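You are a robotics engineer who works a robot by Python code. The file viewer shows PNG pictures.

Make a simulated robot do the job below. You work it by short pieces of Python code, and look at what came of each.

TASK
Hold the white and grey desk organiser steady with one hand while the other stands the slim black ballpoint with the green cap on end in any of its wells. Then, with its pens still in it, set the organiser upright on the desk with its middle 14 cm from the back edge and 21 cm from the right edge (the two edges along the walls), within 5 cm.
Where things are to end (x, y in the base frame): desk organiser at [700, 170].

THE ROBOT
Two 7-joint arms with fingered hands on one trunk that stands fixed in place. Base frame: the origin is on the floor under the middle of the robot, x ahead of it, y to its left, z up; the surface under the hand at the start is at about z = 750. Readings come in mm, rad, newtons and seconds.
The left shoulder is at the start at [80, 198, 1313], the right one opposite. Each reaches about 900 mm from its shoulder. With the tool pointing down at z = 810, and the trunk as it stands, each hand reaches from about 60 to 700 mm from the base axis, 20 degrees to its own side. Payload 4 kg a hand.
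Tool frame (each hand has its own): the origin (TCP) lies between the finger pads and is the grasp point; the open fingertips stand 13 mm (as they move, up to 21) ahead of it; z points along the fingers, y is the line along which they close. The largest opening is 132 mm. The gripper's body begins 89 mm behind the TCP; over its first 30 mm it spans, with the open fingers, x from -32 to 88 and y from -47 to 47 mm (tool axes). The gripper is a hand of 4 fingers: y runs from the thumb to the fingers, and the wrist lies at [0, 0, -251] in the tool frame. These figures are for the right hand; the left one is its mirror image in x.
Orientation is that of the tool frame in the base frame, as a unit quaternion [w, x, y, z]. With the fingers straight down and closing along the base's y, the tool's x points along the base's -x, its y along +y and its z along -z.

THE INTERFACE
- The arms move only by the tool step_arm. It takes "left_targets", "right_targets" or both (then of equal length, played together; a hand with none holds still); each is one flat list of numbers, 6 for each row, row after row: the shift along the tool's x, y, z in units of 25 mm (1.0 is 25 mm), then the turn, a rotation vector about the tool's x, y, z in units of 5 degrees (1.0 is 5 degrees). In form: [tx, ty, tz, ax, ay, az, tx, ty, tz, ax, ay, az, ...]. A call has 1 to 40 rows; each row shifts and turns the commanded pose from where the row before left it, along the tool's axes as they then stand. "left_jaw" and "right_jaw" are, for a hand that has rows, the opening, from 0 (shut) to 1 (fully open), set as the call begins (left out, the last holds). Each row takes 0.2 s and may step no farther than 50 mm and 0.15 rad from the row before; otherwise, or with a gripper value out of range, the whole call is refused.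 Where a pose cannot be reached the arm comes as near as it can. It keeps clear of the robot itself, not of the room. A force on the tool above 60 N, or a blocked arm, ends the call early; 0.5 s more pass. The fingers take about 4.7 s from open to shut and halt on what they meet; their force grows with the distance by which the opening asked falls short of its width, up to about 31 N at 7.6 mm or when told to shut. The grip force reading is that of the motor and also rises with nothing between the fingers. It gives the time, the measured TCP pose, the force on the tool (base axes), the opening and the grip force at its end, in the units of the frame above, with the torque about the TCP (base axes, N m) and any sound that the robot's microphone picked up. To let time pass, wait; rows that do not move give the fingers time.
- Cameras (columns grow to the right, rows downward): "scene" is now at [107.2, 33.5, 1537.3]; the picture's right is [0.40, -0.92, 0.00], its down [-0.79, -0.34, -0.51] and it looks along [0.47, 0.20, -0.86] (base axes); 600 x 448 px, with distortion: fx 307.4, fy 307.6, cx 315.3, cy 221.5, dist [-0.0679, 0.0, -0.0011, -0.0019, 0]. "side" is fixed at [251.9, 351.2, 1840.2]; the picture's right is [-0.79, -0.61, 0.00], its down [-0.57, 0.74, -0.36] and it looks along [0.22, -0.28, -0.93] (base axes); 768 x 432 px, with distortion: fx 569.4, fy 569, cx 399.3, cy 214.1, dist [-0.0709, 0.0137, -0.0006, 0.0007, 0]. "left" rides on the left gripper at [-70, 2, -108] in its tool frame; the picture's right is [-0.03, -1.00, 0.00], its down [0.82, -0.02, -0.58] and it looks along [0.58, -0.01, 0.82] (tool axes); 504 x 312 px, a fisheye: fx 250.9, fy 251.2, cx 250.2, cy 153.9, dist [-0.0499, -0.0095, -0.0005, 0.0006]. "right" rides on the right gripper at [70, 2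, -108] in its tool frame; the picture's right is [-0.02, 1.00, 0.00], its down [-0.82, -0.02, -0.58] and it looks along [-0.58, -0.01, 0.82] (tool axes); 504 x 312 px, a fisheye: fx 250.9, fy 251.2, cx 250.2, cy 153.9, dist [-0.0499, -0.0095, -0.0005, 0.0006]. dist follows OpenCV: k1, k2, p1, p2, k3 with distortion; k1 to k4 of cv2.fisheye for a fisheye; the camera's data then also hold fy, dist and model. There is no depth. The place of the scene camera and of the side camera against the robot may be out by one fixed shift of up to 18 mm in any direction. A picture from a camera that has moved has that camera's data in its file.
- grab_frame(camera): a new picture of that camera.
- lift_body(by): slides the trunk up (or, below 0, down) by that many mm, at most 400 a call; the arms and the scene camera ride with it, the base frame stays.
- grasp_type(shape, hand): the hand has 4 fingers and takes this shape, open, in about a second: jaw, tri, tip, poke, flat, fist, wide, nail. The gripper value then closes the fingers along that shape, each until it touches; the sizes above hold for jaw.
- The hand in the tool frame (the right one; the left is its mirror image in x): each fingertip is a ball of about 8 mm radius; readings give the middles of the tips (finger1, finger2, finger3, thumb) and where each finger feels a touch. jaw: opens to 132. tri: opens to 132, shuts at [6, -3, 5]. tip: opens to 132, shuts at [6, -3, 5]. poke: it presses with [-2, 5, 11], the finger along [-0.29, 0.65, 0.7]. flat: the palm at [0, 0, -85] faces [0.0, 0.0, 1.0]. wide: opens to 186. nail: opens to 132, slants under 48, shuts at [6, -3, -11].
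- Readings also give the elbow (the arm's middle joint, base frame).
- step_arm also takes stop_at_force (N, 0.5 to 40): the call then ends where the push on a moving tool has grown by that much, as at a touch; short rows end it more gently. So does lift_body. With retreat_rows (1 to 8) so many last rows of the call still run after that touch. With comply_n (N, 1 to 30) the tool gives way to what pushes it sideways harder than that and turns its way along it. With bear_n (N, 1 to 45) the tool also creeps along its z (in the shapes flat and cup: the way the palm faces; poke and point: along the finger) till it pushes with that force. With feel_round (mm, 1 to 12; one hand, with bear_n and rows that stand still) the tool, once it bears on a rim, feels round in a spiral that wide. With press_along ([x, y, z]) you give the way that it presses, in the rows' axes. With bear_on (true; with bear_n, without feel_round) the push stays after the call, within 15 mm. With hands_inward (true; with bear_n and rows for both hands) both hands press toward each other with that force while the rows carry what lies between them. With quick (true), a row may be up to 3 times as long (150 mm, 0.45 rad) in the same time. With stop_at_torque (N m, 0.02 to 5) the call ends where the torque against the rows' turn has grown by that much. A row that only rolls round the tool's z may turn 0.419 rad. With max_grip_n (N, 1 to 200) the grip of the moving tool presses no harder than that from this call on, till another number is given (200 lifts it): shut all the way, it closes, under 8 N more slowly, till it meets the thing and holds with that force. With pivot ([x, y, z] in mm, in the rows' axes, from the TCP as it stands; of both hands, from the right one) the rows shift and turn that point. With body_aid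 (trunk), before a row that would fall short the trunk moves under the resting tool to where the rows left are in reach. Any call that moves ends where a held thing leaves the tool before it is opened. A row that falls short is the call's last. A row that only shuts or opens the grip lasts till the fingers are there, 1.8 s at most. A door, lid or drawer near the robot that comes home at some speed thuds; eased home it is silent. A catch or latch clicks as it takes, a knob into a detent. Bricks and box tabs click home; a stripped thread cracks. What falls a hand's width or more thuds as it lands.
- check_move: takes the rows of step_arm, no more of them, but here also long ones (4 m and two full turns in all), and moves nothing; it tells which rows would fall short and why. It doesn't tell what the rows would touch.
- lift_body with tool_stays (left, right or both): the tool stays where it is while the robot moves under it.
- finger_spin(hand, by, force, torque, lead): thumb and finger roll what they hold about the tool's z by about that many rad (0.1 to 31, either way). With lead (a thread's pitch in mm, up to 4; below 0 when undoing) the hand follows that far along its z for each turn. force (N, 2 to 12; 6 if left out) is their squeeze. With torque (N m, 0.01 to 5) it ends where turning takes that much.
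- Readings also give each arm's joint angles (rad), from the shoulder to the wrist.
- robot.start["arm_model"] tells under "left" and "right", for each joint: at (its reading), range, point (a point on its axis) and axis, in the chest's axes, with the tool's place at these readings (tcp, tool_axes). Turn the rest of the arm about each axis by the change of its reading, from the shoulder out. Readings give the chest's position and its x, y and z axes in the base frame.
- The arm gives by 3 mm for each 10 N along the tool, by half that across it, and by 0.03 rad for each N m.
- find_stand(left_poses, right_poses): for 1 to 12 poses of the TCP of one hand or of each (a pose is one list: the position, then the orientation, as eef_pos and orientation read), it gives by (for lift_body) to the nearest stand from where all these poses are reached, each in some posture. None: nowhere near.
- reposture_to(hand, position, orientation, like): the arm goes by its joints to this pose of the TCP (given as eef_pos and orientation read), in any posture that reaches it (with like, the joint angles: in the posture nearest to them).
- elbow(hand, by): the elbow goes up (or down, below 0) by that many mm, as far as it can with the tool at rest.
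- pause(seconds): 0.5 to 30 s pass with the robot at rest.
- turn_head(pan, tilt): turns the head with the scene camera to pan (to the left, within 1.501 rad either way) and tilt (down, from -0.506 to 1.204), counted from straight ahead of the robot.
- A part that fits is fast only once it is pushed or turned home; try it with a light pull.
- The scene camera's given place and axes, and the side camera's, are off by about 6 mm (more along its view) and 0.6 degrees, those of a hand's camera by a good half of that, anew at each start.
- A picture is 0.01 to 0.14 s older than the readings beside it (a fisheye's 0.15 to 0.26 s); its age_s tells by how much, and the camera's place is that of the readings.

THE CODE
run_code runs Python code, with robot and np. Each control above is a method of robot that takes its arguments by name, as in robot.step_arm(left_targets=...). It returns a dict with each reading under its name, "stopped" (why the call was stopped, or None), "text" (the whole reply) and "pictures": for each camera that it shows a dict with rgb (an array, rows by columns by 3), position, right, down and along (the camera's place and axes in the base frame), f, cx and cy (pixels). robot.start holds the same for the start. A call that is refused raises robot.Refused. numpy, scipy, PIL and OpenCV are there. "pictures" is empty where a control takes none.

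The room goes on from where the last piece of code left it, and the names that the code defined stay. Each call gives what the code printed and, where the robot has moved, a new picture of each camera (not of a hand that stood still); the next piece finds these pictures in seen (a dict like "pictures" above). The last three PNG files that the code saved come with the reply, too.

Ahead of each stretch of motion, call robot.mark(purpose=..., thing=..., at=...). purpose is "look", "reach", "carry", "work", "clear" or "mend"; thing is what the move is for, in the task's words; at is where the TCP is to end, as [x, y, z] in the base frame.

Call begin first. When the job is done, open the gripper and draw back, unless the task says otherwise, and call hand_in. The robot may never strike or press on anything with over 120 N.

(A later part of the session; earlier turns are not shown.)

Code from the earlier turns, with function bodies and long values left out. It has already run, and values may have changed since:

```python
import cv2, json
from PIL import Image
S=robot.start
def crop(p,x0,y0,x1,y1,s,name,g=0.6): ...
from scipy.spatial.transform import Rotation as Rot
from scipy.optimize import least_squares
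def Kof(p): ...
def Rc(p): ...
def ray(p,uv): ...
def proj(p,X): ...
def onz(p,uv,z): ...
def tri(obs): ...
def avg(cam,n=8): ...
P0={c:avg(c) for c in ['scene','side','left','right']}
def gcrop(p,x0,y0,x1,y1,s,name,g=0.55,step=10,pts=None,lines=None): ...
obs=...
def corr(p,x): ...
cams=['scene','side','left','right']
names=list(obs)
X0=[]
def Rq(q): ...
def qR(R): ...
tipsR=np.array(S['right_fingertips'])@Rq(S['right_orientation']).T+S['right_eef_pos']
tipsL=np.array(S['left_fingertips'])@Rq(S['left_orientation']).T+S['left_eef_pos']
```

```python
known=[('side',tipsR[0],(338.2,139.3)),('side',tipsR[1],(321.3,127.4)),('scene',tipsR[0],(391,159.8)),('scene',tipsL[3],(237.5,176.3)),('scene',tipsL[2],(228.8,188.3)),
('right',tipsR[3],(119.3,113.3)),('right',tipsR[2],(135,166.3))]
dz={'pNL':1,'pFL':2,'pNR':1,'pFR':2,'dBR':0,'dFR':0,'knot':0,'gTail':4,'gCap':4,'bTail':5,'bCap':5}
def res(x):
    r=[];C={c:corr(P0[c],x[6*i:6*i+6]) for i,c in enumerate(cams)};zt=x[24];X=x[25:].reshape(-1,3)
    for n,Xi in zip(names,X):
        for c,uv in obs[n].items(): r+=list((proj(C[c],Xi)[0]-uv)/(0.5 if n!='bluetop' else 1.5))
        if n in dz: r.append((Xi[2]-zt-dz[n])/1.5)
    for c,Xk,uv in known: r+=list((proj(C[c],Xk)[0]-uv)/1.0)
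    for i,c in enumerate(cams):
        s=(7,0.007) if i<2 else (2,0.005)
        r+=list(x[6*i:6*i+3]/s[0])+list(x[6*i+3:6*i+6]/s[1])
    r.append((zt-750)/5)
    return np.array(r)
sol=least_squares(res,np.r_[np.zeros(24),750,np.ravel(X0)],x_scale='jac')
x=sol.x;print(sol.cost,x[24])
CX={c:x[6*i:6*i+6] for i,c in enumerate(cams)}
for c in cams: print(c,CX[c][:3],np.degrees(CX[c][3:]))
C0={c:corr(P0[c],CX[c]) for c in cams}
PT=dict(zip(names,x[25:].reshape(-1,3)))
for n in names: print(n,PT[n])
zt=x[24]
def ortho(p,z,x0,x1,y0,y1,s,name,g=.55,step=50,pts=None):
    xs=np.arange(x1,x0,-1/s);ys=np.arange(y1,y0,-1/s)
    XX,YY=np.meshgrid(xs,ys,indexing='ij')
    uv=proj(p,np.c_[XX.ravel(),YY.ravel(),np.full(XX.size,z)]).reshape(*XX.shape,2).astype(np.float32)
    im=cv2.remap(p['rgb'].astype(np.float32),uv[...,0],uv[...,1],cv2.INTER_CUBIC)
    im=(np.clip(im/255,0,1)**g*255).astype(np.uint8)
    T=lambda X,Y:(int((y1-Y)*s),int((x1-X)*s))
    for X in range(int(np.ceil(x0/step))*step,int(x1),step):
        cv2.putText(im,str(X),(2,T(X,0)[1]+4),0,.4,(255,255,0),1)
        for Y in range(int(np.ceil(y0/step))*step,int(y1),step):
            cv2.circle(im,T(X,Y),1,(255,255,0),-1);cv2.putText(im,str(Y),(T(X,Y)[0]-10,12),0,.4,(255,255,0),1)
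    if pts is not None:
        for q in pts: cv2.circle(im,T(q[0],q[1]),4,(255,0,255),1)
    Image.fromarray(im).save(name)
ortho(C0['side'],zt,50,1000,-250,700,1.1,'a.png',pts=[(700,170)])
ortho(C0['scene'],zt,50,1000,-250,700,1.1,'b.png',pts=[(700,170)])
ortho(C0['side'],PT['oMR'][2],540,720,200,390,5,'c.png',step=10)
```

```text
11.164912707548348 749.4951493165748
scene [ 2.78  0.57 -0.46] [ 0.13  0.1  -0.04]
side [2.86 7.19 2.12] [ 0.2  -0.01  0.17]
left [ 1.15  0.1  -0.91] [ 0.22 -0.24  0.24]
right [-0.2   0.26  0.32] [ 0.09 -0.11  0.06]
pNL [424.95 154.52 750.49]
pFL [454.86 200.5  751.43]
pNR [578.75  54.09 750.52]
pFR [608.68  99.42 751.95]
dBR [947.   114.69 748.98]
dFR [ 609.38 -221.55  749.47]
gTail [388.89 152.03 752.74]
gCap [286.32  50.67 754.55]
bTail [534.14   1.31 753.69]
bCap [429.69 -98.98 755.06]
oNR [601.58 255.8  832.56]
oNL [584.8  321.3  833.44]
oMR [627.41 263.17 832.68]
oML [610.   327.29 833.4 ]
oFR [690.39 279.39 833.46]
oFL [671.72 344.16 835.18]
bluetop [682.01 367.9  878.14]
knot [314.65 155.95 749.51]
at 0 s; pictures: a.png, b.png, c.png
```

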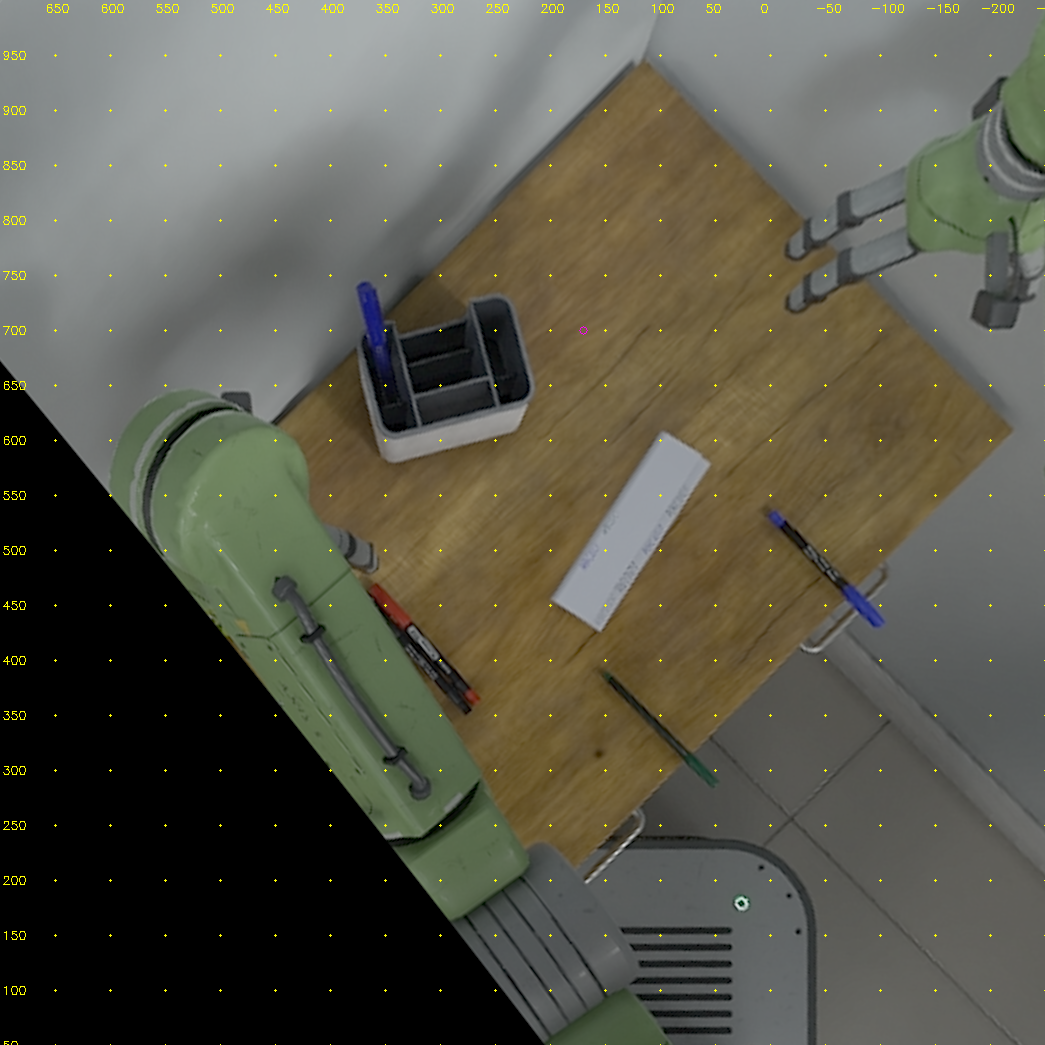

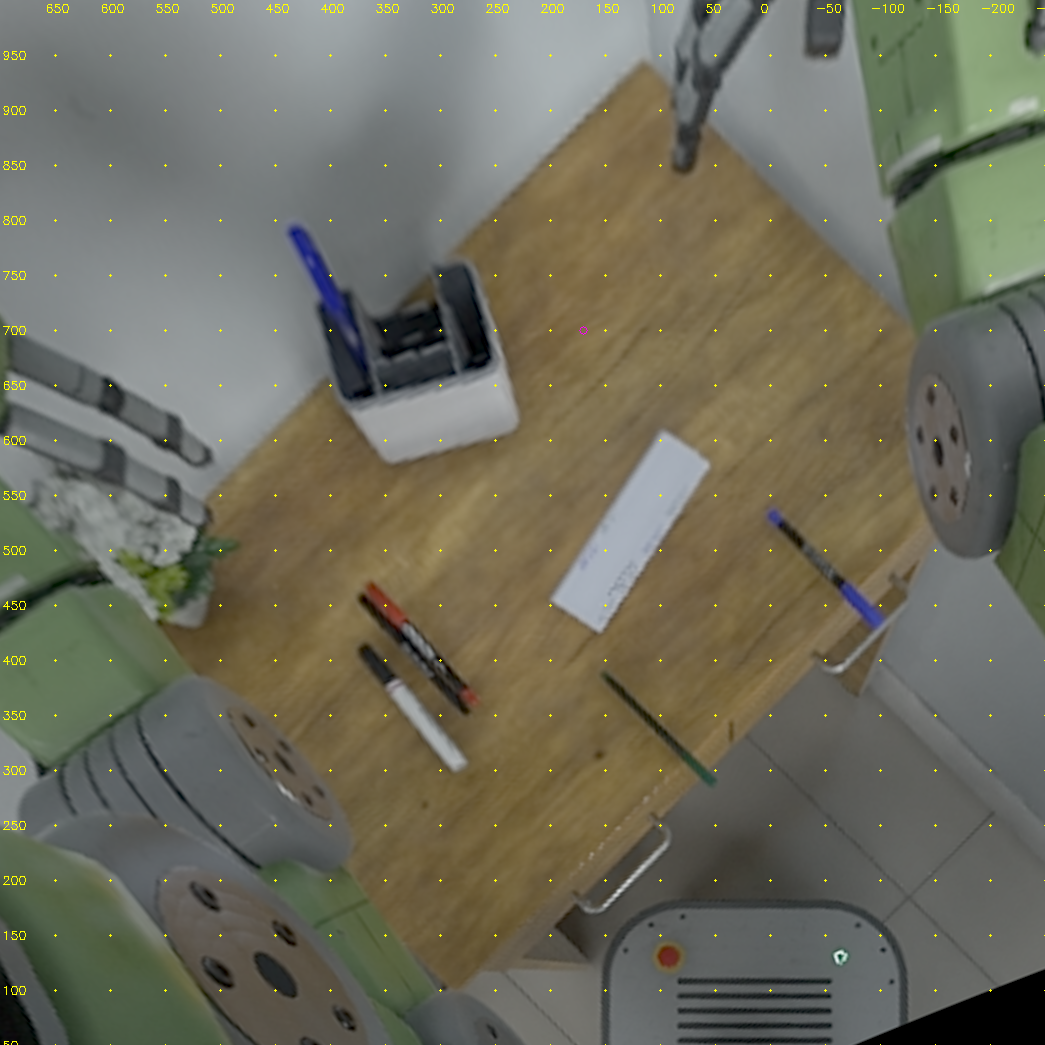

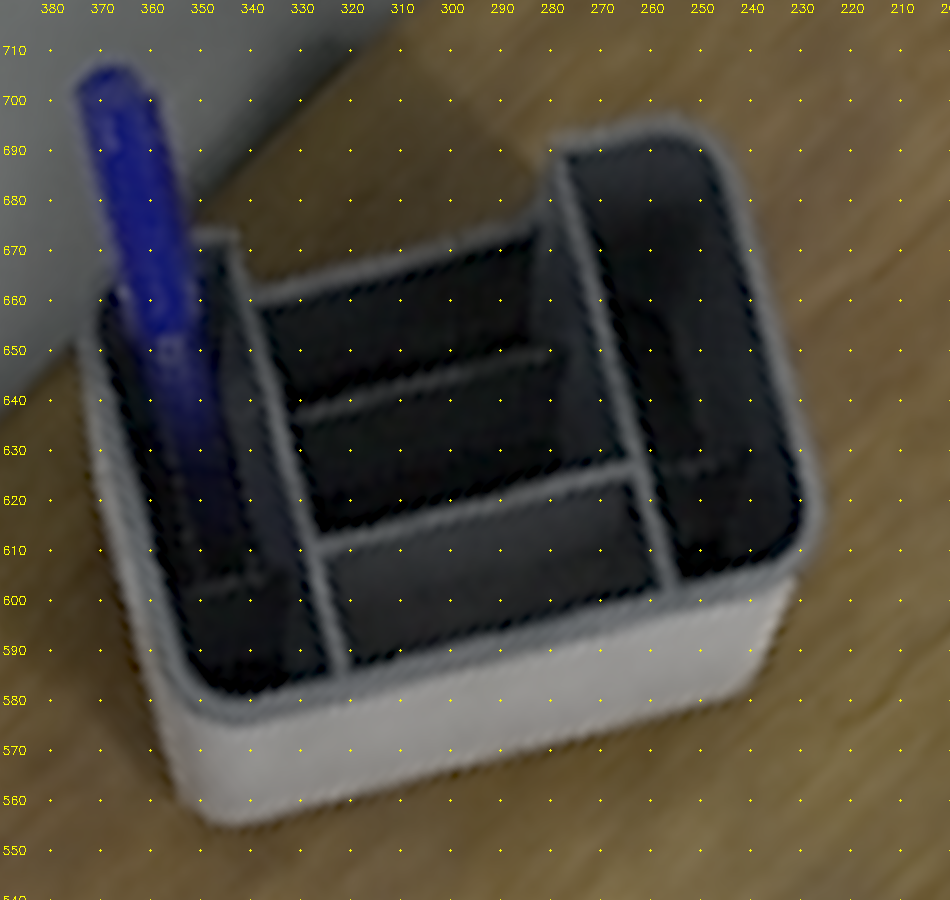

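```python
def az(d): return np.array([np.cos(np.radians(d)),np.sin(np.radians(d)),0.])
Z=np.array([0,0,1.]);U=az(45);V=az(135)
def rrect(c,ang,la,lb,r,z):
    a,b=az(ang),az(ang+90);P=[]
    for k,(sa,sb) in enumerate([(1,1),(-1,1),(-1,-1),(1,-1)]):
        for t in np.radians(np.linspace(0,90,6)+90*k):
            P.append(np.r_[c[:2],z]+a*(sa*(la/2-r)+r*np.cos(t))+b*(sb*(lb/2-r)+r*np.sin(t)))
    return np.array(P+[P[0]])
oc=np.array([636.,299.5,0]);oang=15.2
def orgl(c,ang,dz=0):
    a,b=az(ang),az(ang+90);c=np.r_[c[:2],0]
    return [rrect(c,ang,97,134,14,833+dz),rrect(c,ang,97,134,14,750+dz)]+[np.array([c-46*a+s*33.5*b+(833+dz)*Z,c+46*a+s*33.5*b+(833+dz)*Z]) for s in(1,-1)]
L=orgl(oc,oang)
gcrop(C0['scene'],265,130,345,210,12,'a.png',lines=L,g=.45)
gcrop(C0['side'],195,215,315,330,9,'b.png',lines=L,g=.4)
gcrop(C0['right'],380,25,495,135,9,'c.png',lines=L)
A_,B_=az(oang),az(oang+90)
def oloc(X): return np.array([(X-oc)@A_,(X-oc)@B_,X[2]])
X,e=tri([(C0['scene'],(319.5,182)),(C0['side'],(279,251))]);print('divider',oloc(X),e)
X,e=tri([(C0['right'],(448.5,82.5)),(C0['side'],(244.5,283.5))]);print('mid divider',oloc(X),e)
for n in names[10:17]: print(n,oloc(PT[n]))
AM=S['arm_model'];CH=np.array(S['chest position']);CA=np.array(S['chest axes']).T
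def fk(h,q,ch=None):
    ch=CH if ch is None else ch
    m=AM[h];R=np.eye(3);t=np.zeros(3);pts=[]
    for i in range(7):
        p=np.array(m['point'][i]);ax=np.array(m['axis'][i]);ax=ax/np.linalg.norm(ax)
        pts.append(R@p+t)
        Ri=Rot.from_rotvec(ax*(q[i]-m['at'][i])).as_matrix()
        t=R@(p-Ri@p)+t;R=R@Ri
    return CA@(R@np.array(m['tcp'])+t)+ch,CA@R@np.array(m['tool_axes']).T,np.array(pts)@CA.T+ch
print(fk('right',S['right_joint angles']))
```

```text
divider [-13.66 -48.13 804.42] [0.76 0.76]
mid divider [ 21.37  32.73 797.  ] [0.9 0.9]
oNR [-44.68 -33.15 832.56]
oNL [-43.69  34.46 833.44]
oMR [-17.81 -32.8  832.68]
oML [-17.8   33.64 833.4 ]
oFR [ 47.22 -33.67 833.46]
oFL [ 46.18  33.73 835.18]
bluetop [ 62.33  53.94 878.14]
(array([ 634.65,  -10.35, 1010.4 ]), array([[-1., -0.,  0.],
       [-0.,  1., -0.],
       [-0., -0., -1.]]), array([[  81.56, -196.75, 1412.63],
       [  81.58, -196.77, 1312.53],
       [ 219.38, -150.29, 1228.58],
       [ 363.44, -101.62, 1148.69],
       [ 461.04,  -68.68, 1163.27],
       [ 634.14,  -10.33, 1261.7 ],
       [ 634.25,  -10.35, 1191.7 ]]))
at 0 s; pictures: a.png, b.png, c.png
```

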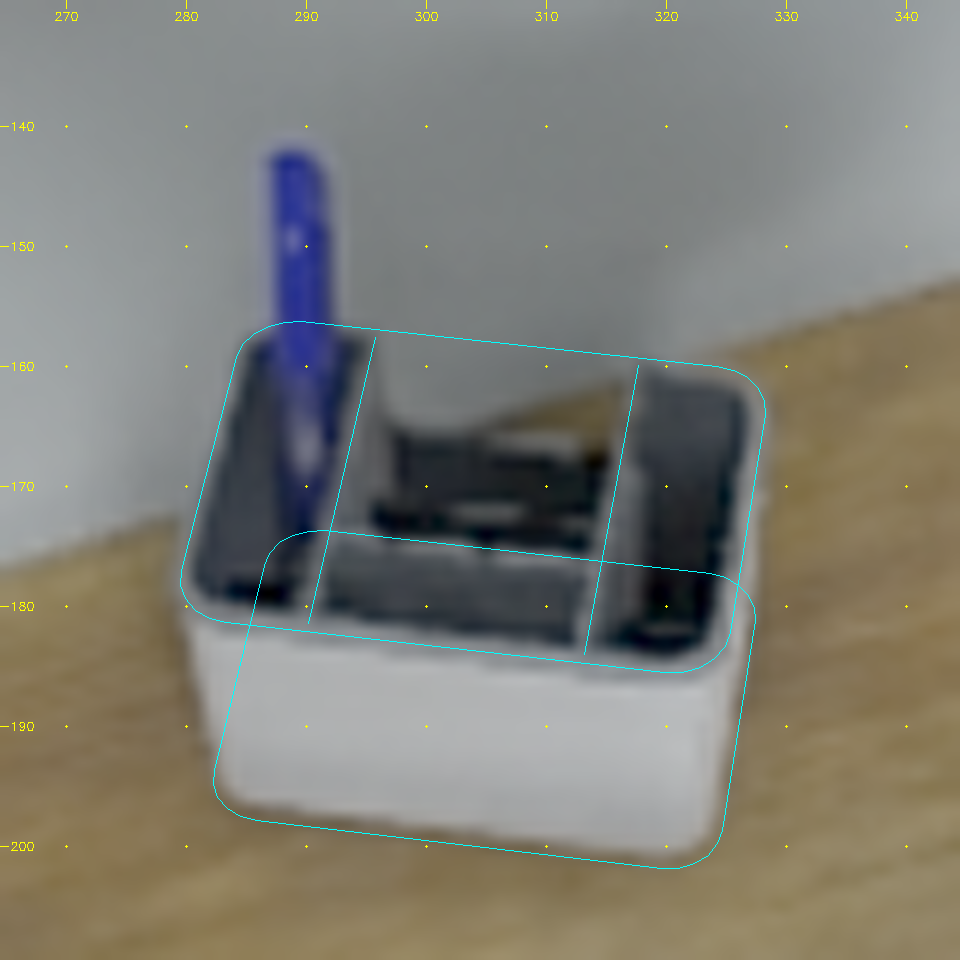

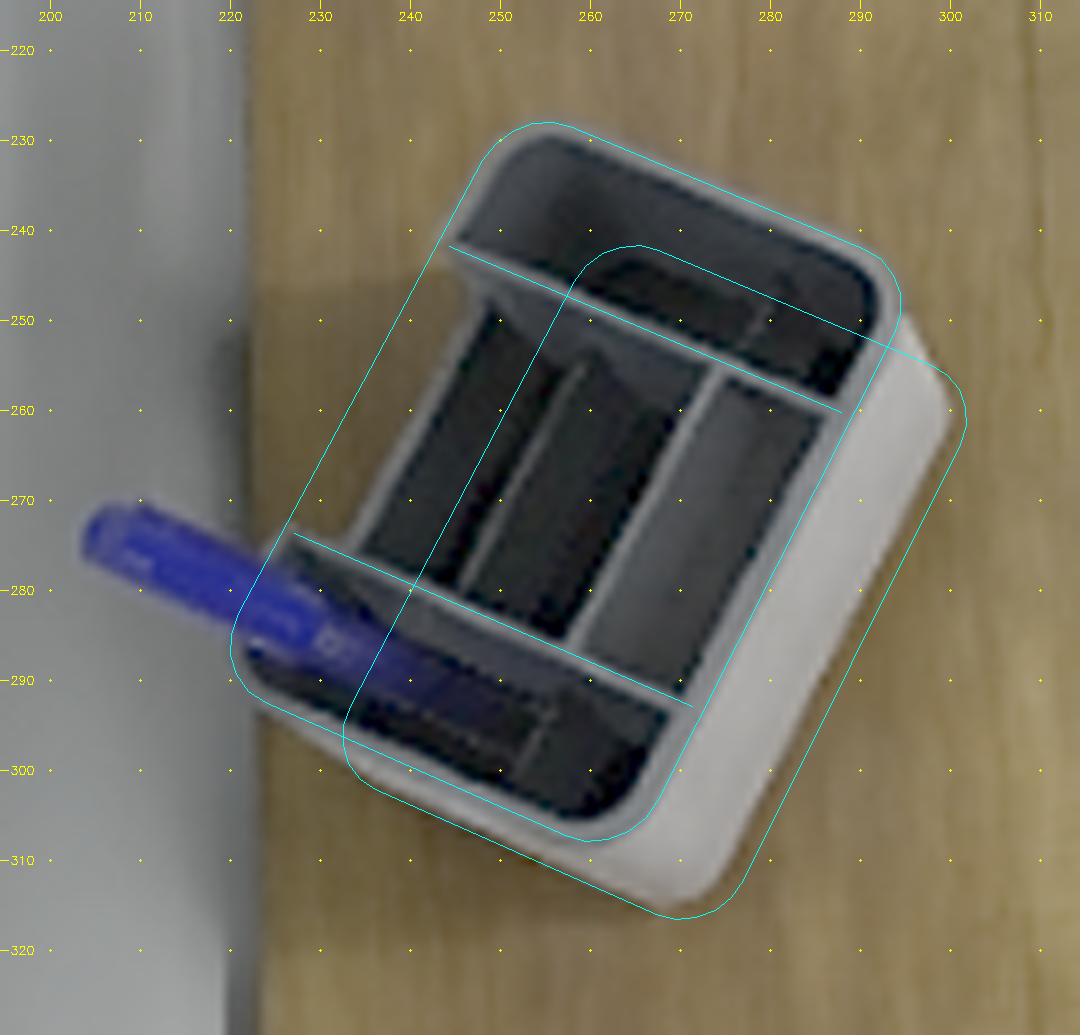

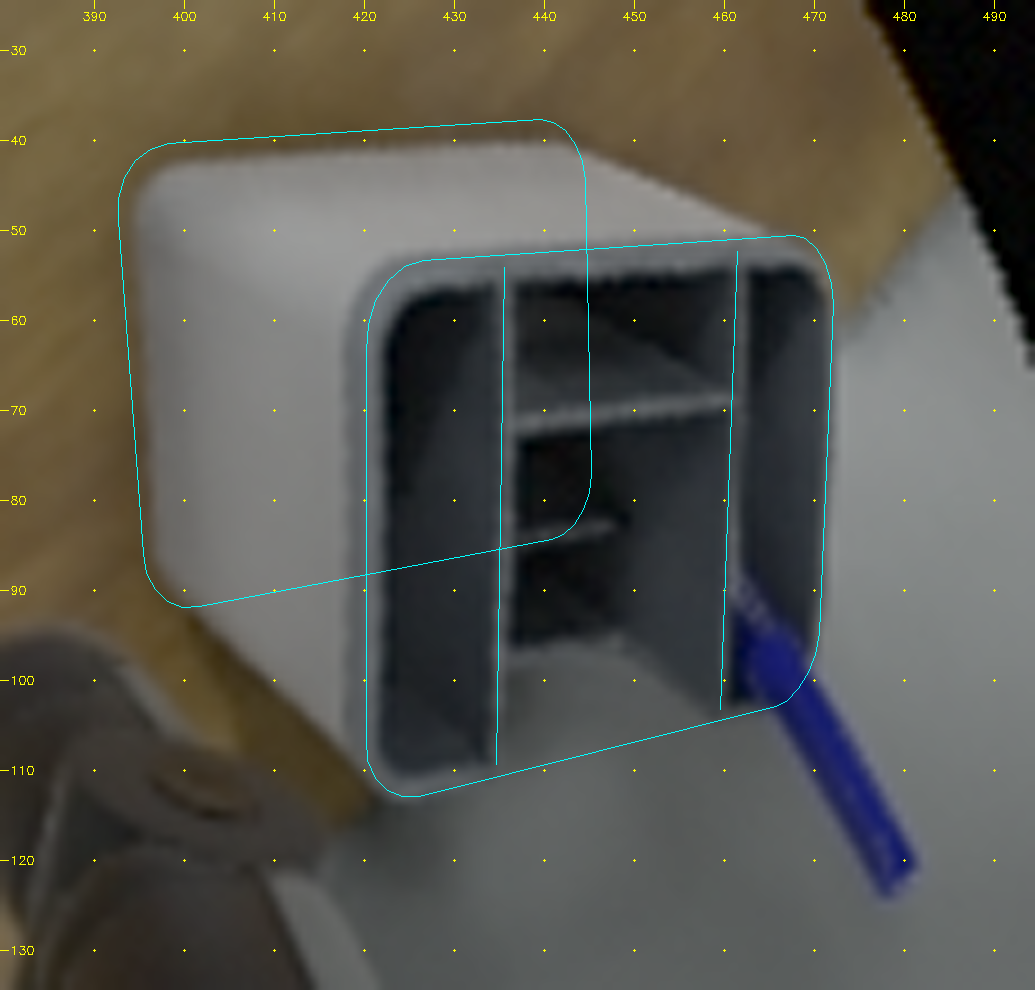

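```python
from scipy.spatial.transform import Slerp
def frame(azd,down,xup):
    h=az(azd);d=np.radians(down);z=h*np.cos(d)-Z*np.sin(d);x=(h*np.sin(d)+Z*np.cos(d))*xup
    return np.c_[x,np.cross(z,x),z]
def rows(p0,R0,poses):
    out=[];p,R=np.array(p0,float),R0
    for p1,R1 in poses:
        out+=list(R.T@(p1-p)/25)+list(np.degrees(Rot.from_matrix(R.T@R1).as_rotvec())/5);p,R=p1,R1
    return [float(v) for v in out]
def bez(P,t):
    P=[np.array(p,float) for p in P]
    while len(P)>1: P=[a*(1-t)+b*t for a,b in zip(P[:-1],P[1:])]
    return P[0]
def ease(t,k=.6): return (1-k)*t+k*(t*t*(3-2*t))
def sl(R0,R1,t): return R0@Rot.from_rotvec(Rot.from_matrix(R0.T@R1).as_rotvec()*t).as_matrix()
def path(P,R0,R1,n,r0=0,r1=1):
    return [(bez(P,ease(i/n)),sl(R0,R1,ease(np.clip((i/n-r0)/(r1-r0),0,1)))) for i in range(1,n+1)]
def steps(r):
    r=np.array(r).reshape(-1,6);return round(np.linalg.norm(r[:,:3],axis=1).max()*25,1),round(np.radians(np.linalg.norm(r[:,3:],axis=1).max()*5),3)
def ik(h,p,R,q0,ch=None):
    rg=np.array(AM[h]['range']);q0=np.clip(q0,rg[:,0]+1e-3,rg[:,1]-1e-3);mid=rg.mean(1);w=rg[:,1]-rg[:,0]
    def f(q):
        pp,RR,_=fk(h,q,ch);return np.r_[pp-p,300*Rot.from_matrix(RR.T@R).as_rotvec(),3*(q-q0),2*(q-mid)/w]
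    s=least_squares(f,q0,bounds=(rg[:,0],rg[:,1]));return s.x,np.linalg.norm(s.fun[:6])
def sim(h,poses,q0,every=3,ch=None):
    q=np.array(q0)
    for i,(p,R) in enumerate(poses):
        q,e=ik(h,p,R,q,ch);pts=fk(h,q,ch)[2]
        if i%every==0 or i==len(poses)-1: print(i,p.round(),q,round(e,1),'elb',pts[3].round(),'wr',pts[5].round())
    return q
cur={h:(np.array(S[h+'_eef_pos']),Rq(S[h+'_orientation'])) for h in['left','right']}
pd=PT['gTail']-PT['gCap'];paz=np.degrees(np.arctan2(pd[1],pd[0]));print(paz,np.linalg.norm(pd))
PIN=np.array([6,-3,5.])
Rp=frame(paz,45,-1);gp=PT['gCap']+az(paz)*18;tp=gp-Rp@PIN
pr=path([cur['right'][0],(380,0,960),tp-Rp[:,2]*90,tp],cur['right'][1],Rp,18,0,.8)
qp=sim('right',pr,S['right_joint angles'])
RL=frame(oang,22,-1);tl=oc+Z*790
pl=path([cur['left'][0],(440,330,950),tl-RL[:,2]*170,tl],cur['left'][1],RL,18,0,.7)
ql=sim('left',pl,S['left_joint angles'])
print(robot.check_move(left_targets=rows(*cur['left'],pl),right_targets=rows(*cur['right'],pr))['text'])
well=oc-29*A_-48*B_
Ri=frame(60,45,1);ti=well+Z*985-Ri@PIN
for sg in(1,-1):
    ps=[]
    for i in range(1,31):
        t=i/30;s=ease(np.clip((t-.1)/.8,0,1))
        ps.append((bez([tp,tp+Z*200,(450,100,1020),ti],ease(t)),frame(paz+(60-paz)*s,45,-1)@Rot.from_rotvec([0,0,sg*np.pi*s]).as_matrix()))
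    print(sg);sim('right',ps+[(ti-Z*105,Ri)],qp)
```

```text
44.658783343764746 144.21989132946922
0 [ 614.   -8. 1005.] [-0.34  0.72  0.34  1.03  1.85  2.86  0.59] 0.1 elb [ 341. -105. 1136.] wr [ 608.  -11. 1256.]
3 [520.  -4. 979.] [-0.41  0.12  0.76  1.36  1.87  2.85  0.54] 0.0 elb [ 239. -128. 1066.] wr [ 480.  -24. 1226.]
6 [413.   6. 931.] [-0.54 -0.24  0.5   2.01  2.24  2.41  0.84] 0.0 elb [ 113. -178.  996.] wr [ 333.  -45. 1164.]
9 [331.  21. 871.] [-0.75 -0.57  0.26  2.25  2.61  1.63  1.26] 0.0 elb [   4. -269. 1000.] wr [ 221.  -67. 1079.]
12 [293.  39. 814.] [-0.94 -0.69  0.17  2.14  2.7   1.04  1.55] 0.0 elb [ -12. -325. 1019.] wr [169. -78. 999.]
15 [291.  58. 776.] [-1.   -0.66  0.18  1.97  2.68  0.85  1.68] 0.0 elb [   2. -321. 1014.] wr [164. -67. 953.]
17 [298.  66. 762.] [-0.99 -0.64  0.22  1.88  2.69  0.82  1.69] 0.0 elb [   8. -310. 1009.] wr [171. -59. 940.]
0 [ 419.  430. 1004.] [ 0.62 -0.35  1.62  0.81  1.22 -2.75  2.17] 0.0 elb [ 174.  264. 1139.] wr [ 406.  428. 1255.]
3 [430. 388. 977.] [ 0.58 -0.56  1.32  1.42  1.04 -2.39  2.02] 0.0 elb [ 124.  226. 1073.] wr [ 352.  375. 1216.]
6 [454. 340. 935.] [ 0.47 -0.71  0.88  1.87  0.66 -1.65  1.76] 0.0 elb [  41.  178. 1025.] wr [ 299.  308. 1130.]
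9 [493. 303. 884.] [ 0.25 -0.7   0.56  1.84  0.23 -0.81  1.74] 0.0 elb [ -11.  174. 1013.] wr [ 286.  252. 1018.]
12 [549. 288. 837.] [ 0.12 -0.46  0.36  1.6  -0.33 -0.39  2.13] 0.1 elb [ 25. 192. 991.] wr [324. 227. 931.]
15 [608. 293. 803.] [ 0.11 -0.22  0.27  1.36 -0.5  -0.31  2.27] 0.0 elb [ 89. 199. 983.] wr [383. 232. 897.]
17 [636. 300. 790.] [ 0.12 -0.09  0.21  1.24 -0.58 -0.26  2.33] 0.0 elb [122. 203. 983.] wr [411. 238. 884.]
every row is in reach
left fingertips at the last pose, as now bent (base frame): [[628.0, 372.0, 806.0], [615.0, 368.0, 773.0], [653.0, 226.0, 773.0], [666.0, 229.0, 806.0]]
right fingertips at the last pose, as now bent (base frame): [[238.0, 109.0, 746.0], [256.0, 127.0, 772.0], [361.0, 22.0, 772.0], [342.0, 4.0, 747.0]]
1
0 [298.  66. 771.] [-0.99 -0.66  0.25  1.89  2.69  0.84  1.68] 0.0 elb [   7. -311. 1011.] wr [171. -59. 949.]
3 [301.  67. 809.] [-0.98 -0.73  0.36  1.96  2.7   0.96  1.64] 0.0 elb [   4. -312. 1018.] wr [175. -59. 987.]
6 [311.  69. 855.] [-0.91 -0.77  0.46  2.04  2.75  1.11  1.74] 0.0 elb [   0. -302. 1020.] wr [ 188.  -59. 1033.]
9 [332.  76. 901.] [-0.81 -0.74  0.56  2.07  2.8   1.31  1.93] 0.0 elb [   7. -275. 1016.] wr [ 214.  -57. 1079.]
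12 [366.  88. 941.] [-0.71 -0.63  0.64  2.04  2.83  1.52  2.2 ] 0.0 elb [  36. -236. 1009.] wr [ 254.  -49. 1119.]
15 [411. 107. 970.] [-0.63 -0.45  0.69  1.92  2.84  1.69  2.55] 0.0 elb [  83. -195. 1007.] wr [ 304.  -35. 1148.]
18 [462. 133. 987.] [-0.58 -0.2   0.62  1.79  2.86  1.78  2.94] 0.0 elb [ 140. -159. 1010.] wr [ 362.  -14. 1165.]
21 [515. 163. 994.] [-0.48  0.51 -0.21  2.03  2.8   2.14  3.  ] 58.6 elb [ 230. -120. 1017.] wr [ 449.   -8. 1201.]
24 [564. 195. 993.] [-0.46  0.74 -0.21  1.83  2.58  2.47  3.  ] 126.7 elb [ 286.  -95. 1062.] wr [ 502.   13. 1252.]
27 [602. 224. 988.] [-0.48  0.85 -0.21  1.73  2.4   2.64  3.  ] 167.6 elb [ 307.  -78. 1088.] wr [ 519.   33. 1281.]
30 [619. 237. 879.] [-0.41  0.8  -0.21  1.38  2.86  2.07  3.  ] 203.2 elb [ 305.  -99. 1076.] wr [ 576.   19. 1162.]
-1
0 [298.  66. 771.] [-0.99 -0.66  0.25  1.89  2.69  0.84  1.68] 0.0 elb [   7. -311. 1011.] wr [171. -59. 949.]
3 [301.  67. 809.] [-0.98 -0.73  0.36  1.95  2.7   0.95  1.52] 0.0 elb [   4. -312. 1018.] wr [175. -59. 987.]
6 [311.  69. 855.] [-0.91 -0.79  0.49  2.01  2.75  1.1   1.05] 0.0 elb [   0. -302. 1023.] wr [ 188.  -59. 1033.]
9 [332.  76. 901.] [-0.81 -0.78  0.63  2.03  2.81  1.28  0.43] 0.0 elb [   7. -276. 1022.] wr [ 214.  -57. 1079.]
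12 [366.  88. 941.] [-0.71 -0.7   0.75  1.97  2.84  1.48 -0.26] 0.0 elb [  33. -238. 1018.] wr [ 254.  -49. 1119.]
15 [411. 107. 970.] [-0.63 -0.52  0.81  1.85  2.86  1.64 -0.92] 0.0 elb [  80. -198. 1016.] wr [ 304.  -35. 1148.]
18 [462. 133. 987.] [-0.58 -0.2   0.62  1.79  2.86  1.78 -1.53] 0.1 elb [ 140. -159. 1010.] wr [ 362.  -14. 1165.]
21 [515. 163. 994.] [-0.56  0.32 -0.01  1.94  2.86  1.86 -2.03] 0.8 elb [ 201. -122. 1005.] wr [ 420.   14. 1172.]
24 [564. 195. 993.] [-0.57  0.59 -0.21  1.82  2.86  1.8  -2.36] 14.0 elb [ 240.  -94. 1030.] wr [ 466.   52. 1180.]
27 [602. 224. 988.] [-0.6   0.72 -0.21  1.61  2.86  1.7  -2.46] 27.2 elb [ 266.  -71. 1056.] wr [ 497.   87. 1182.]
30 [619. 237. 879.] [-0.67  0.68 -0.21  1.34  2.86  1.34 -2.27] 61.5 elb [ 250.  -64. 1049.] wr [ 489.  125. 1089.]
at 0 s; pictures: scene, side
```

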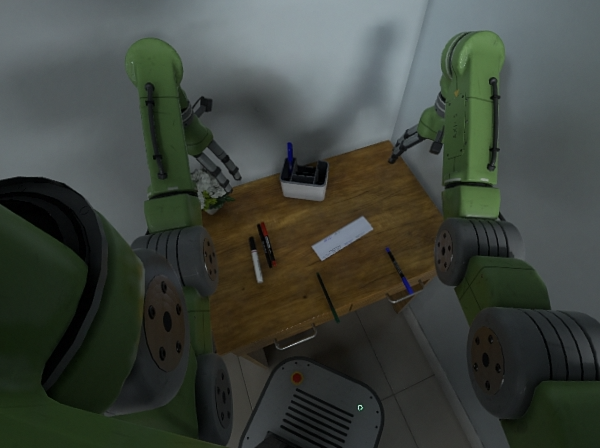

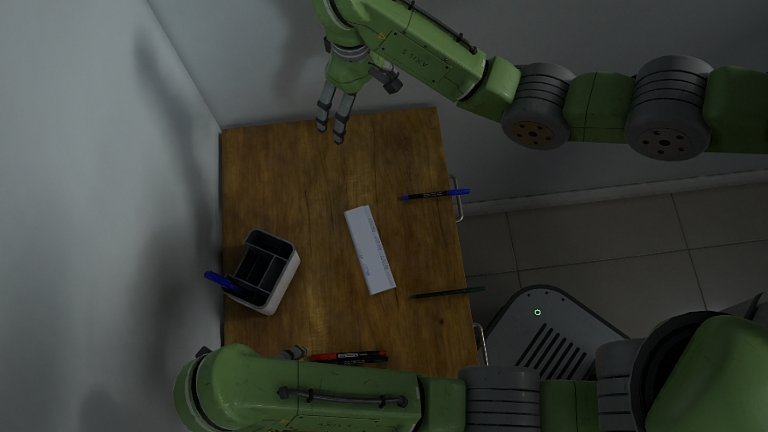

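```python
for aa in(-29,20):
  for dn in(35,45,55):
    for a_ in(35,42,48,54):
        Ri=frame(a_,dn,1);o=[]
        q=np.array([-.6,.5,.2,1.5,2.6,1.6,-2.0])
        for zz in(975,880):
            t_=oc+aa*A_-48*B_+Z*zz-Ri@PIN
            for k in range(3): q,e=ik('right',t_,Ri,q)
            o+= [q.copy(),round(e,1)]
        print(aa,dn,a_,*o)
gcrop(P0['side'],290,0,440,150,7,'a.png')
gcrop(P0['scene'],120,30,260,200,6,'b.png')
```

```text
-29 35 35 [-0.71  0.41  0.17  1.38  2.72  1.17 -1.78] 0.0 [-0.71  0.39  0.12  1.16  2.79  0.83 -1.63] 0.0
-29 35 42 [-0.67  0.59 -0.2   1.59  2.86  1.2  -1.96] 3.4 [-0.7   0.55 -0.21  1.36  2.86  0.88 -1.78] 18.8
-29 35 48 [-0.67  0.61 -0.21  1.61  2.86  1.27 -2.06] 25.4 [-0.71  0.55 -0.21  1.38  2.86  0.93 -1.87] 42.4
-29 35 54 [-0.66  0.63 -0.21  1.61  2.86  1.35 -2.16] 46.6 [-0.71  0.56 -0.21  1.4   2.86  1.   -1.97] 65.3
-29 45 35 [-0.71  0.52  0.18  1.29  2.66  1.43 -1.88] 0.0 [-0.71  0.49  0.13  1.1   2.76  1.1  -1.75] 0.0
-29 45 42 [-0.66  0.52  0.18  1.29  2.78  1.43 -2.05] 0.0 [-0.68  0.65 -0.2   1.3   2.86  1.13 -1.93] 5.7
-29 45 48 [-0.63  0.71 -0.2   1.5   2.86  1.47 -2.19] 2.5 [-0.68  0.65 -0.21  1.32  2.86  1.19 -2.04] 25.2
-29 45 54 [-0.63  0.74 -0.21  1.5   2.86  1.54 -2.3 ] 19.9 [-0.67  0.67 -0.21  1.34  2.86  1.26 -2.15] 43.9
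-29 55 35 [-0.7   0.66  0.18  1.14  2.6   1.64 -1.98] 0.0 [-0.7   0.63  0.12  0.98  2.72  1.31 -1.84] 0.0
-29 55 42 [-0.67  0.66  0.18  1.14  2.69  1.64 -2.12] 0.0 [-0.67  0.63  0.12  0.98  2.82  1.31 -2.01] 0.0
-29 55 48 [-0.64  0.67  0.17  1.13  2.76  1.64 -2.25] 0.0 [-0.65  0.78 -0.21  1.16  2.86  1.35 -2.15] 5.2
-29 55 54 [-0.61  0.69  0.16  1.11  2.84  1.65 -2.38] 0.0 [-0.64  0.79 -0.21  1.18  2.86  1.41 -2.27] 19.8
20 35 35 [-0.67  0.58  0.11  1.17  2.79  1.05 -1.78] 0.0 [-0.68  0.65 -0.07  0.99  2.86  0.71 -1.64] 0.5
20 35 42 [-0.66  0.73 -0.21  1.37  2.86  1.11 -1.93] 15.5 [-0.68  0.71 -0.21  1.09  2.86  0.75 -1.73] 28.9
20 35 48 [-0.66  0.74 -0.21  1.38  2.86  1.17 -2.02] 38.1 [-0.69  0.71 -0.21  1.12  2.86  0.8  -1.81] 53.0
20 35 54 [-0.65  0.76 -0.21  1.4   2.86  1.25 -2.13] 59.8 [-0.7   0.71 -0.21  1.15  2.86  0.87 -1.91] 76.5
20 45 35 [-0.67  0.7   0.11  1.06  2.73  1.29 -1.86] 0.0 [-0.67  0.71  0.04  0.83  2.83  0.94 -1.74] 0.0
20 45 42 [-0.63  0.72  0.07  1.09  2.86  1.29 -2.04] 0.1 [-0.67  0.82 -0.21  1.02  2.86  1.   -1.88] 19.0
20 45 48 [-0.63  0.86 -0.21  1.26  2.86  1.36 -2.15] 17.7 [-0.67  0.82 -0.21  1.05  2.86  1.06 -1.98] 38.9
20 45 54 [-0.62  0.88 -0.21  1.27  2.86  1.43 -2.26] 35.7 [-0.66  0.82 -0.21  1.08  2.86  1.13 -2.1 ] 58.2
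20 55 35 [-0.67  0.88  0.07  0.89  2.69  1.45 -1.93] 0.0 [-0.67  0.91 -0.02  0.64  2.81  1.08 -1.79] 0.0
20 55 42 [-0.64  0.88  0.07  0.88  2.78  1.45 -2.09] 0.0 [-0.65  0.98 -0.21  0.8   2.86  1.13 -1.96] 8.5
20 55 48 [-0.61  0.9   0.06  0.86  2.86  1.45 -2.22] 0.0 [-0.65  0.96 -0.21  0.86  2.86  1.2  -2.08] 23.8
20 55 54 [-0.6   1.03 -0.21  1.03  2.86  1.52 -2.35] 12.5 [-0.64  0.95 -0.21  0.9   2.86  1.26 -2.2 ] 38.7
at 0 s; pictures: a.png, b.png
```

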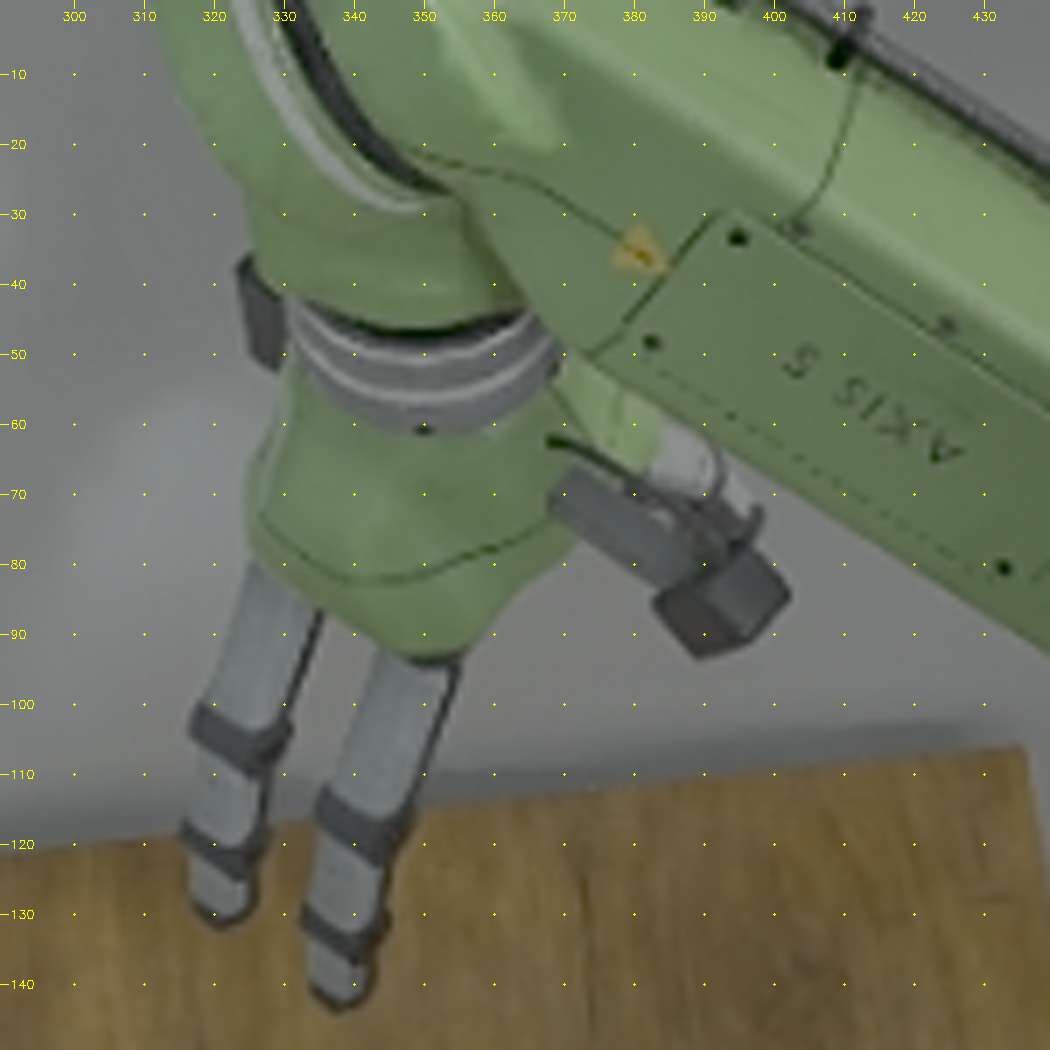

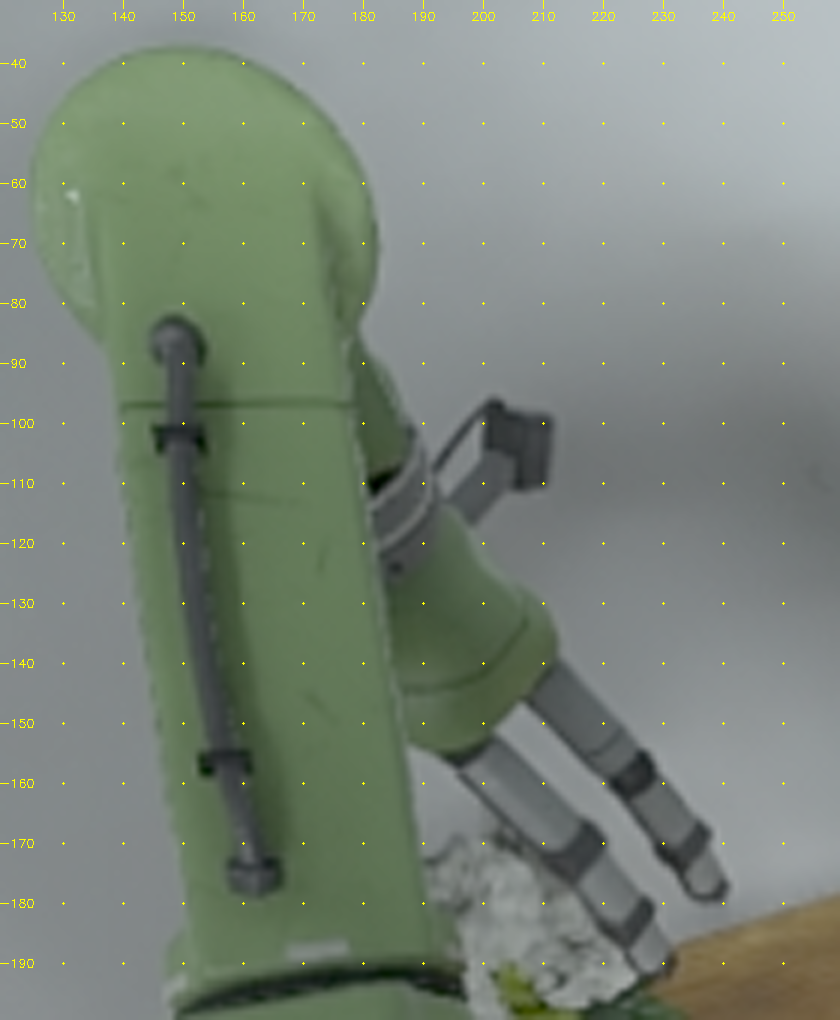

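```python
print('leaf',tri([(C0['scene'],(233.5,198.7)),(C0['left'],(240,10))]))
print('flower',tri([(C0['scene'],(217,190)),(C0['left'],(212,30))]))
RL=frame(oang,20,-1);tl=oc+Z*789-A_*10
pl=path([cur['left'][0],(425,330,960),tl-RL[:,2]*200,tl-RL[:,2]*110,tl],cur['left'][1],RL,20,0,.7)
rl=rows(*cur['left'],pl);print(steps(rl))
for p,R in pl: print(p.round(),oloc(p).round(),(p+R@[0,110,0]).round())
print(robot.check_move(left_targets=rl)['text'])
Rp=frame(paz,35,-1);gp=PT['gCap']+az(paz)*17;tp=gp-Rp@PIN
pre=tp-Rp[:,2]*45
pr=path([cur['right'][0],(400,-10,950),pre-Rp[:,2]*50+Z*20,pre],cur['right'][1],Rp,18,0,.9)
rr=rows(*cur['right'],pr+[(tp,Rp)]);print(steps(rr))
qp=sim('right',pr+[(tp,Rp)],S['right_joint angles'])
print(robot.check_move(right_targets=rr)['text'])
```

```text
leaf (array([478.59, 452.44, 808.94]), array([0.66, 0.66]))
flower (array([458.66, 478.26, 862.27]), array([0.98, 0.98]))
(np.float64(24.6), np.float64(0.115))
[ 417.  428. 1004.] [-177.  181. 1004.] [ 416.  538. 1005.]
[419. 414. 997.] [-180.  168.  997.] [416. 524. 998.]
[421. 398. 988.] [-182.  152.  988.] [416. 508. 990.]
[423. 381. 976.] [-184.  134.  976.] [417. 490. 979.]
[427. 362. 962.] [-185.  115.  962.] [418. 472. 966.]
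[432. 344. 947.] [-185.   97.  947.] [420. 453. 951.]
[439. 327. 931.] [-183.   78.  931.] [424. 436. 935.]
[447. 312. 914.] [-179.   61.  914.] [430. 420. 918.]
[458. 299. 897.] [-172.   46.  897.] [437. 407. 901.]
[470. 289. 881.] [-163.   33.  881.] [447. 396. 884.]
[484. 282. 865.] [-151.   23.  865.] [460. 389. 868.]
[500. 278. 851.] [-137.   15.  851.] [474. 384. 853.]
[518. 276. 839.] [-120.    9.  839.] [490. 383. 840.]
[536. 277. 828.] [-102.    5.  828.] [507. 383. 828.]
[554. 280. 819.] [-84.   2. 819.] [525. 386. 819.]
[572. 283. 810.] [-66.   1. 810.] [543. 389. 810.]
[589. 287. 803.] [-49.   0. 803.] [560. 393. 803.]
[604. 291. 797.] [-33.   0. 797.] [575. 397. 797.]
[617. 294. 793.] [-20.   0. 793.] [588. 400. 793.]
[626. 297. 789.] [-10.   0. 789.] [598. 403. 789.]
left hand would fall short: row 10, 11, 12, 13 (row 10: the arm would meet the robot's body; short by 17.0 mm and 0.087 rad; another posture of the arm reaches the last pose; with body_aid the robot looks for a place from which the rows are in reach)
left fingertips at the last pose, as now bent (base frame): [[617.0, 369.0, 806.0], [605.0, 366.0, 772.0], [644.0, 223.0, 772.0], [656.0, 226.0, 805.0]]
(np.float64(45.0), np.float64(0.098))
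0 [ 616.   -9. 1004.] [-0.34  0.74  0.31  1.04  1.85  2.86  0.59] 0.1 elb [ 342. -105. 1135.] wr [ 609.  -12. 1255.]
3 [526.  -8. 976.] [-0.4   0.15  0.69  1.4   1.88  2.84  0.56] 0.0 elb [ 243. -129. 1062.] wr [ 484.  -29. 1223.]
6 [417.  -3. 930.] [-0.52 -0.23  0.45  2.05  2.25  2.38  0.9 ] 0.0 elb [ 110. -181.  993.] wr [ 333.  -53. 1162.]
9 [327.   7. 877.] [-0.75 -0.61  0.22  2.32  2.62  1.55  1.38] 0.0 elb [ -12. -283. 1006.] wr [ 207.  -80. 1079.]
12 [277.  21. 829.] [-1.04 -0.78  0.11  2.23  2.56  0.91  1.86] 0.0 elb [ -17. -364. 1039.] wr [ 137. -102.  999.]
15 [266.  33. 798.] [-1.15 -0.79  0.1   2.05  2.36  0.62  2.2 ] 0.0 elb [   1. -377. 1041.] wr [ 120. -111.  943.]
18 [296.  64. 762.] [-1.04 -0.67  0.17  1.82  2.48  0.5   2.09] 0.1 elb [   5. -329. 1016.] wr [149. -80. 906.]
every row is in reach
right fingertips at the last pose, as now bent (base frame): [[239.0, 110.0, 746.0], [253.0, 124.0, 775.0], [357.0, 19.0, 775.0], [343.0, 4.0, 746.0]]
at 0 s; pictures: scene, side
```

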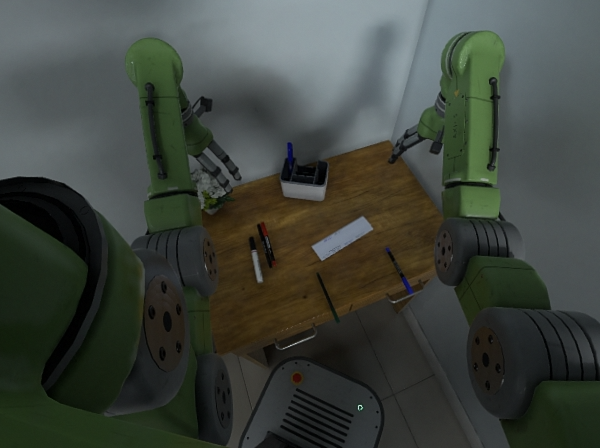

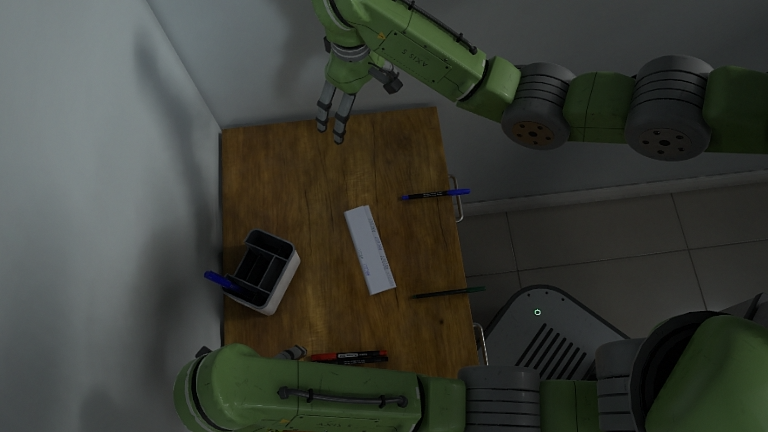

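```python
pl=path([cur['left'][0],(465,335,965),tl-RL[:,2]*140+Z*30,tl-RL[:,2]*70+Z*10,tl],cur['left'][1],RL,18,0,.9)
rl=rows(*cur['left'],pl);print(steps(rl))
for p,R in pl: print(p.round(),oloc(p).round(),(p+R@[0,110,0]).round(),oloc(p+R@[0,-93,-13]).round())
print(robot.check_move(left_targets=rl)['text'])
ql=sim('left',pl,S['left_joint angles'])
goal=np.array([700,168,0.])
for da in(0,-10,10):
    RG=frame(oang+da,20,-1);tg=goal+Z*789-az(oang+da)*10
    print(da,ik('left',tg,RG,ql))
```

```text
(np.float64(27.7), np.float64(0.1))
[ 422.  427. 1004.] [-173.  179. 1004.] [ 421.  537. 1004.] [-197.   89. 1016.]
[429. 412. 996.] [-170.  163.  996.] [427. 522. 998.] [-194.   73. 1008.]
[437. 395. 986.] [-167.  144.  986.] [434. 505. 988.] [-190.   54.  997.]
[447. 376. 973.] [-162.  124.  973.] [442. 486. 976.] [-185.   33.  983.]
[458. 357. 958.] [-157.  103.  958.] [450. 467. 961.] [-179.   12.  967.]
[469. 339. 940.] [-151.   82.  940.] [460. 449. 944.] [-172.   -9.  949.]
[482. 323. 922.] [-143.   63.  922.] [470. 432. 926.] [-164.  -29.  930.]
[495. 309. 903.] [-133.   46.  903.] [481. 418. 908.] [-153.  -46.  910.]
[509. 298. 884.] [-123.   32.  884.] [493. 407. 889.] [-141.  -60.  891.]
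[524. 291. 867.] [-110.   21.  867.] [505. 399. 871.] [-128.  -71.  872.]
[540. 286. 851.] [-96.  12. 851.] [518. 394. 854.] [-113.  -80.  856.]
[555. 285. 836.] [-82.   7. 836.] [532. 392. 839.] [-97. -86. 841.]
[571. 285. 824.] [-67.   3. 824.] [545. 392. 826.] [-81. -89. 829.]
[585. 287. 814.] [-52.   1. 814.] [558. 394. 815.] [-66. -91. 818.]
[598. 290. 805.] [-39.   0. 805.] [570. 396. 806.] [-52. -93. 810.]
[610. 292. 798.] [-27.   0. 798.] [581. 399. 798.] [-39. -93. 803.]
[619. 295. 793.] [-17.   0. 793.] [591. 401. 793.] [-29. -93. 797.]
[626. 297. 789.] [-10.   0. 789.] [598. 403. 789.] [-22. -93. 793.]
every row is in reach
left fingertips at the last pose, as now bent (base frame): [[617.0, 369.0, 806.0], [606.0, 366.0, 772.0], [644.0, 223.0, 772.0], [656.0, 226.0, 806.0]]
0 [ 422.  427. 1004.] [ 0.6  -0.33  1.62  0.78  1.22 -2.76  2.19] 0.0 elb [ 177.  264. 1142.] wr [ 412.  426. 1255.]
3 [447. 376. 973.] [ 0.5  -0.48  1.36  1.25  1.05 -2.47  2.11] 0.0 elb [ 147.  234. 1085.] wr [ 390.  367. 1218.]
6 [482. 323. 922.] [ 0.35 -0.56  0.99  1.63  0.69 -1.89  1.94] 0.0 elb [  93.  202. 1032.] wr [ 362.  301. 1142.]
9 [524. 291. 867.] [ 0.2  -0.56  0.68  1.68  0.31 -1.18  1.86] 0.0 elb [  50.  192. 1008.] wr [ 349.  253. 1043.]
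12 [571. 285. 824.] [ 0.12 -0.42  0.46  1.5  -0.06 -0.59  1.95] 0.0 elb [ 57. 195. 993.] wr [359. 233. 949.]
15 [610. 292. 798.] [ 0.11 -0.17  0.19  1.36 -0.66 -0.26  2.4 ] 0.1 elb [ 92. 199. 980.] wr [382. 231. 886.]
17 [626. 297. 789.] [ 0.11 -0.08  0.13  1.3  -0.79 -0.22  2.52] 0.0 elb [111. 202. 979.] wr [398. 235. 875.]
0 (array([-0.23,  0.3 , -0.2 ,  1.26, -1.01, -0.56,  3.  ]), np.float64(12.879209100141795))
-10 (array([-0.14,  0.16,  0.01,  1.14, -1.06, -0.28,  2.84]), np.float64(0.19017144420705487))
10 (array([-0.27,  0.33, -0.21,  1.3 , -0.85, -0.78,  3.  ]), np.float64(39.05843312166575))
at 0 s; pictures: scene, side
```

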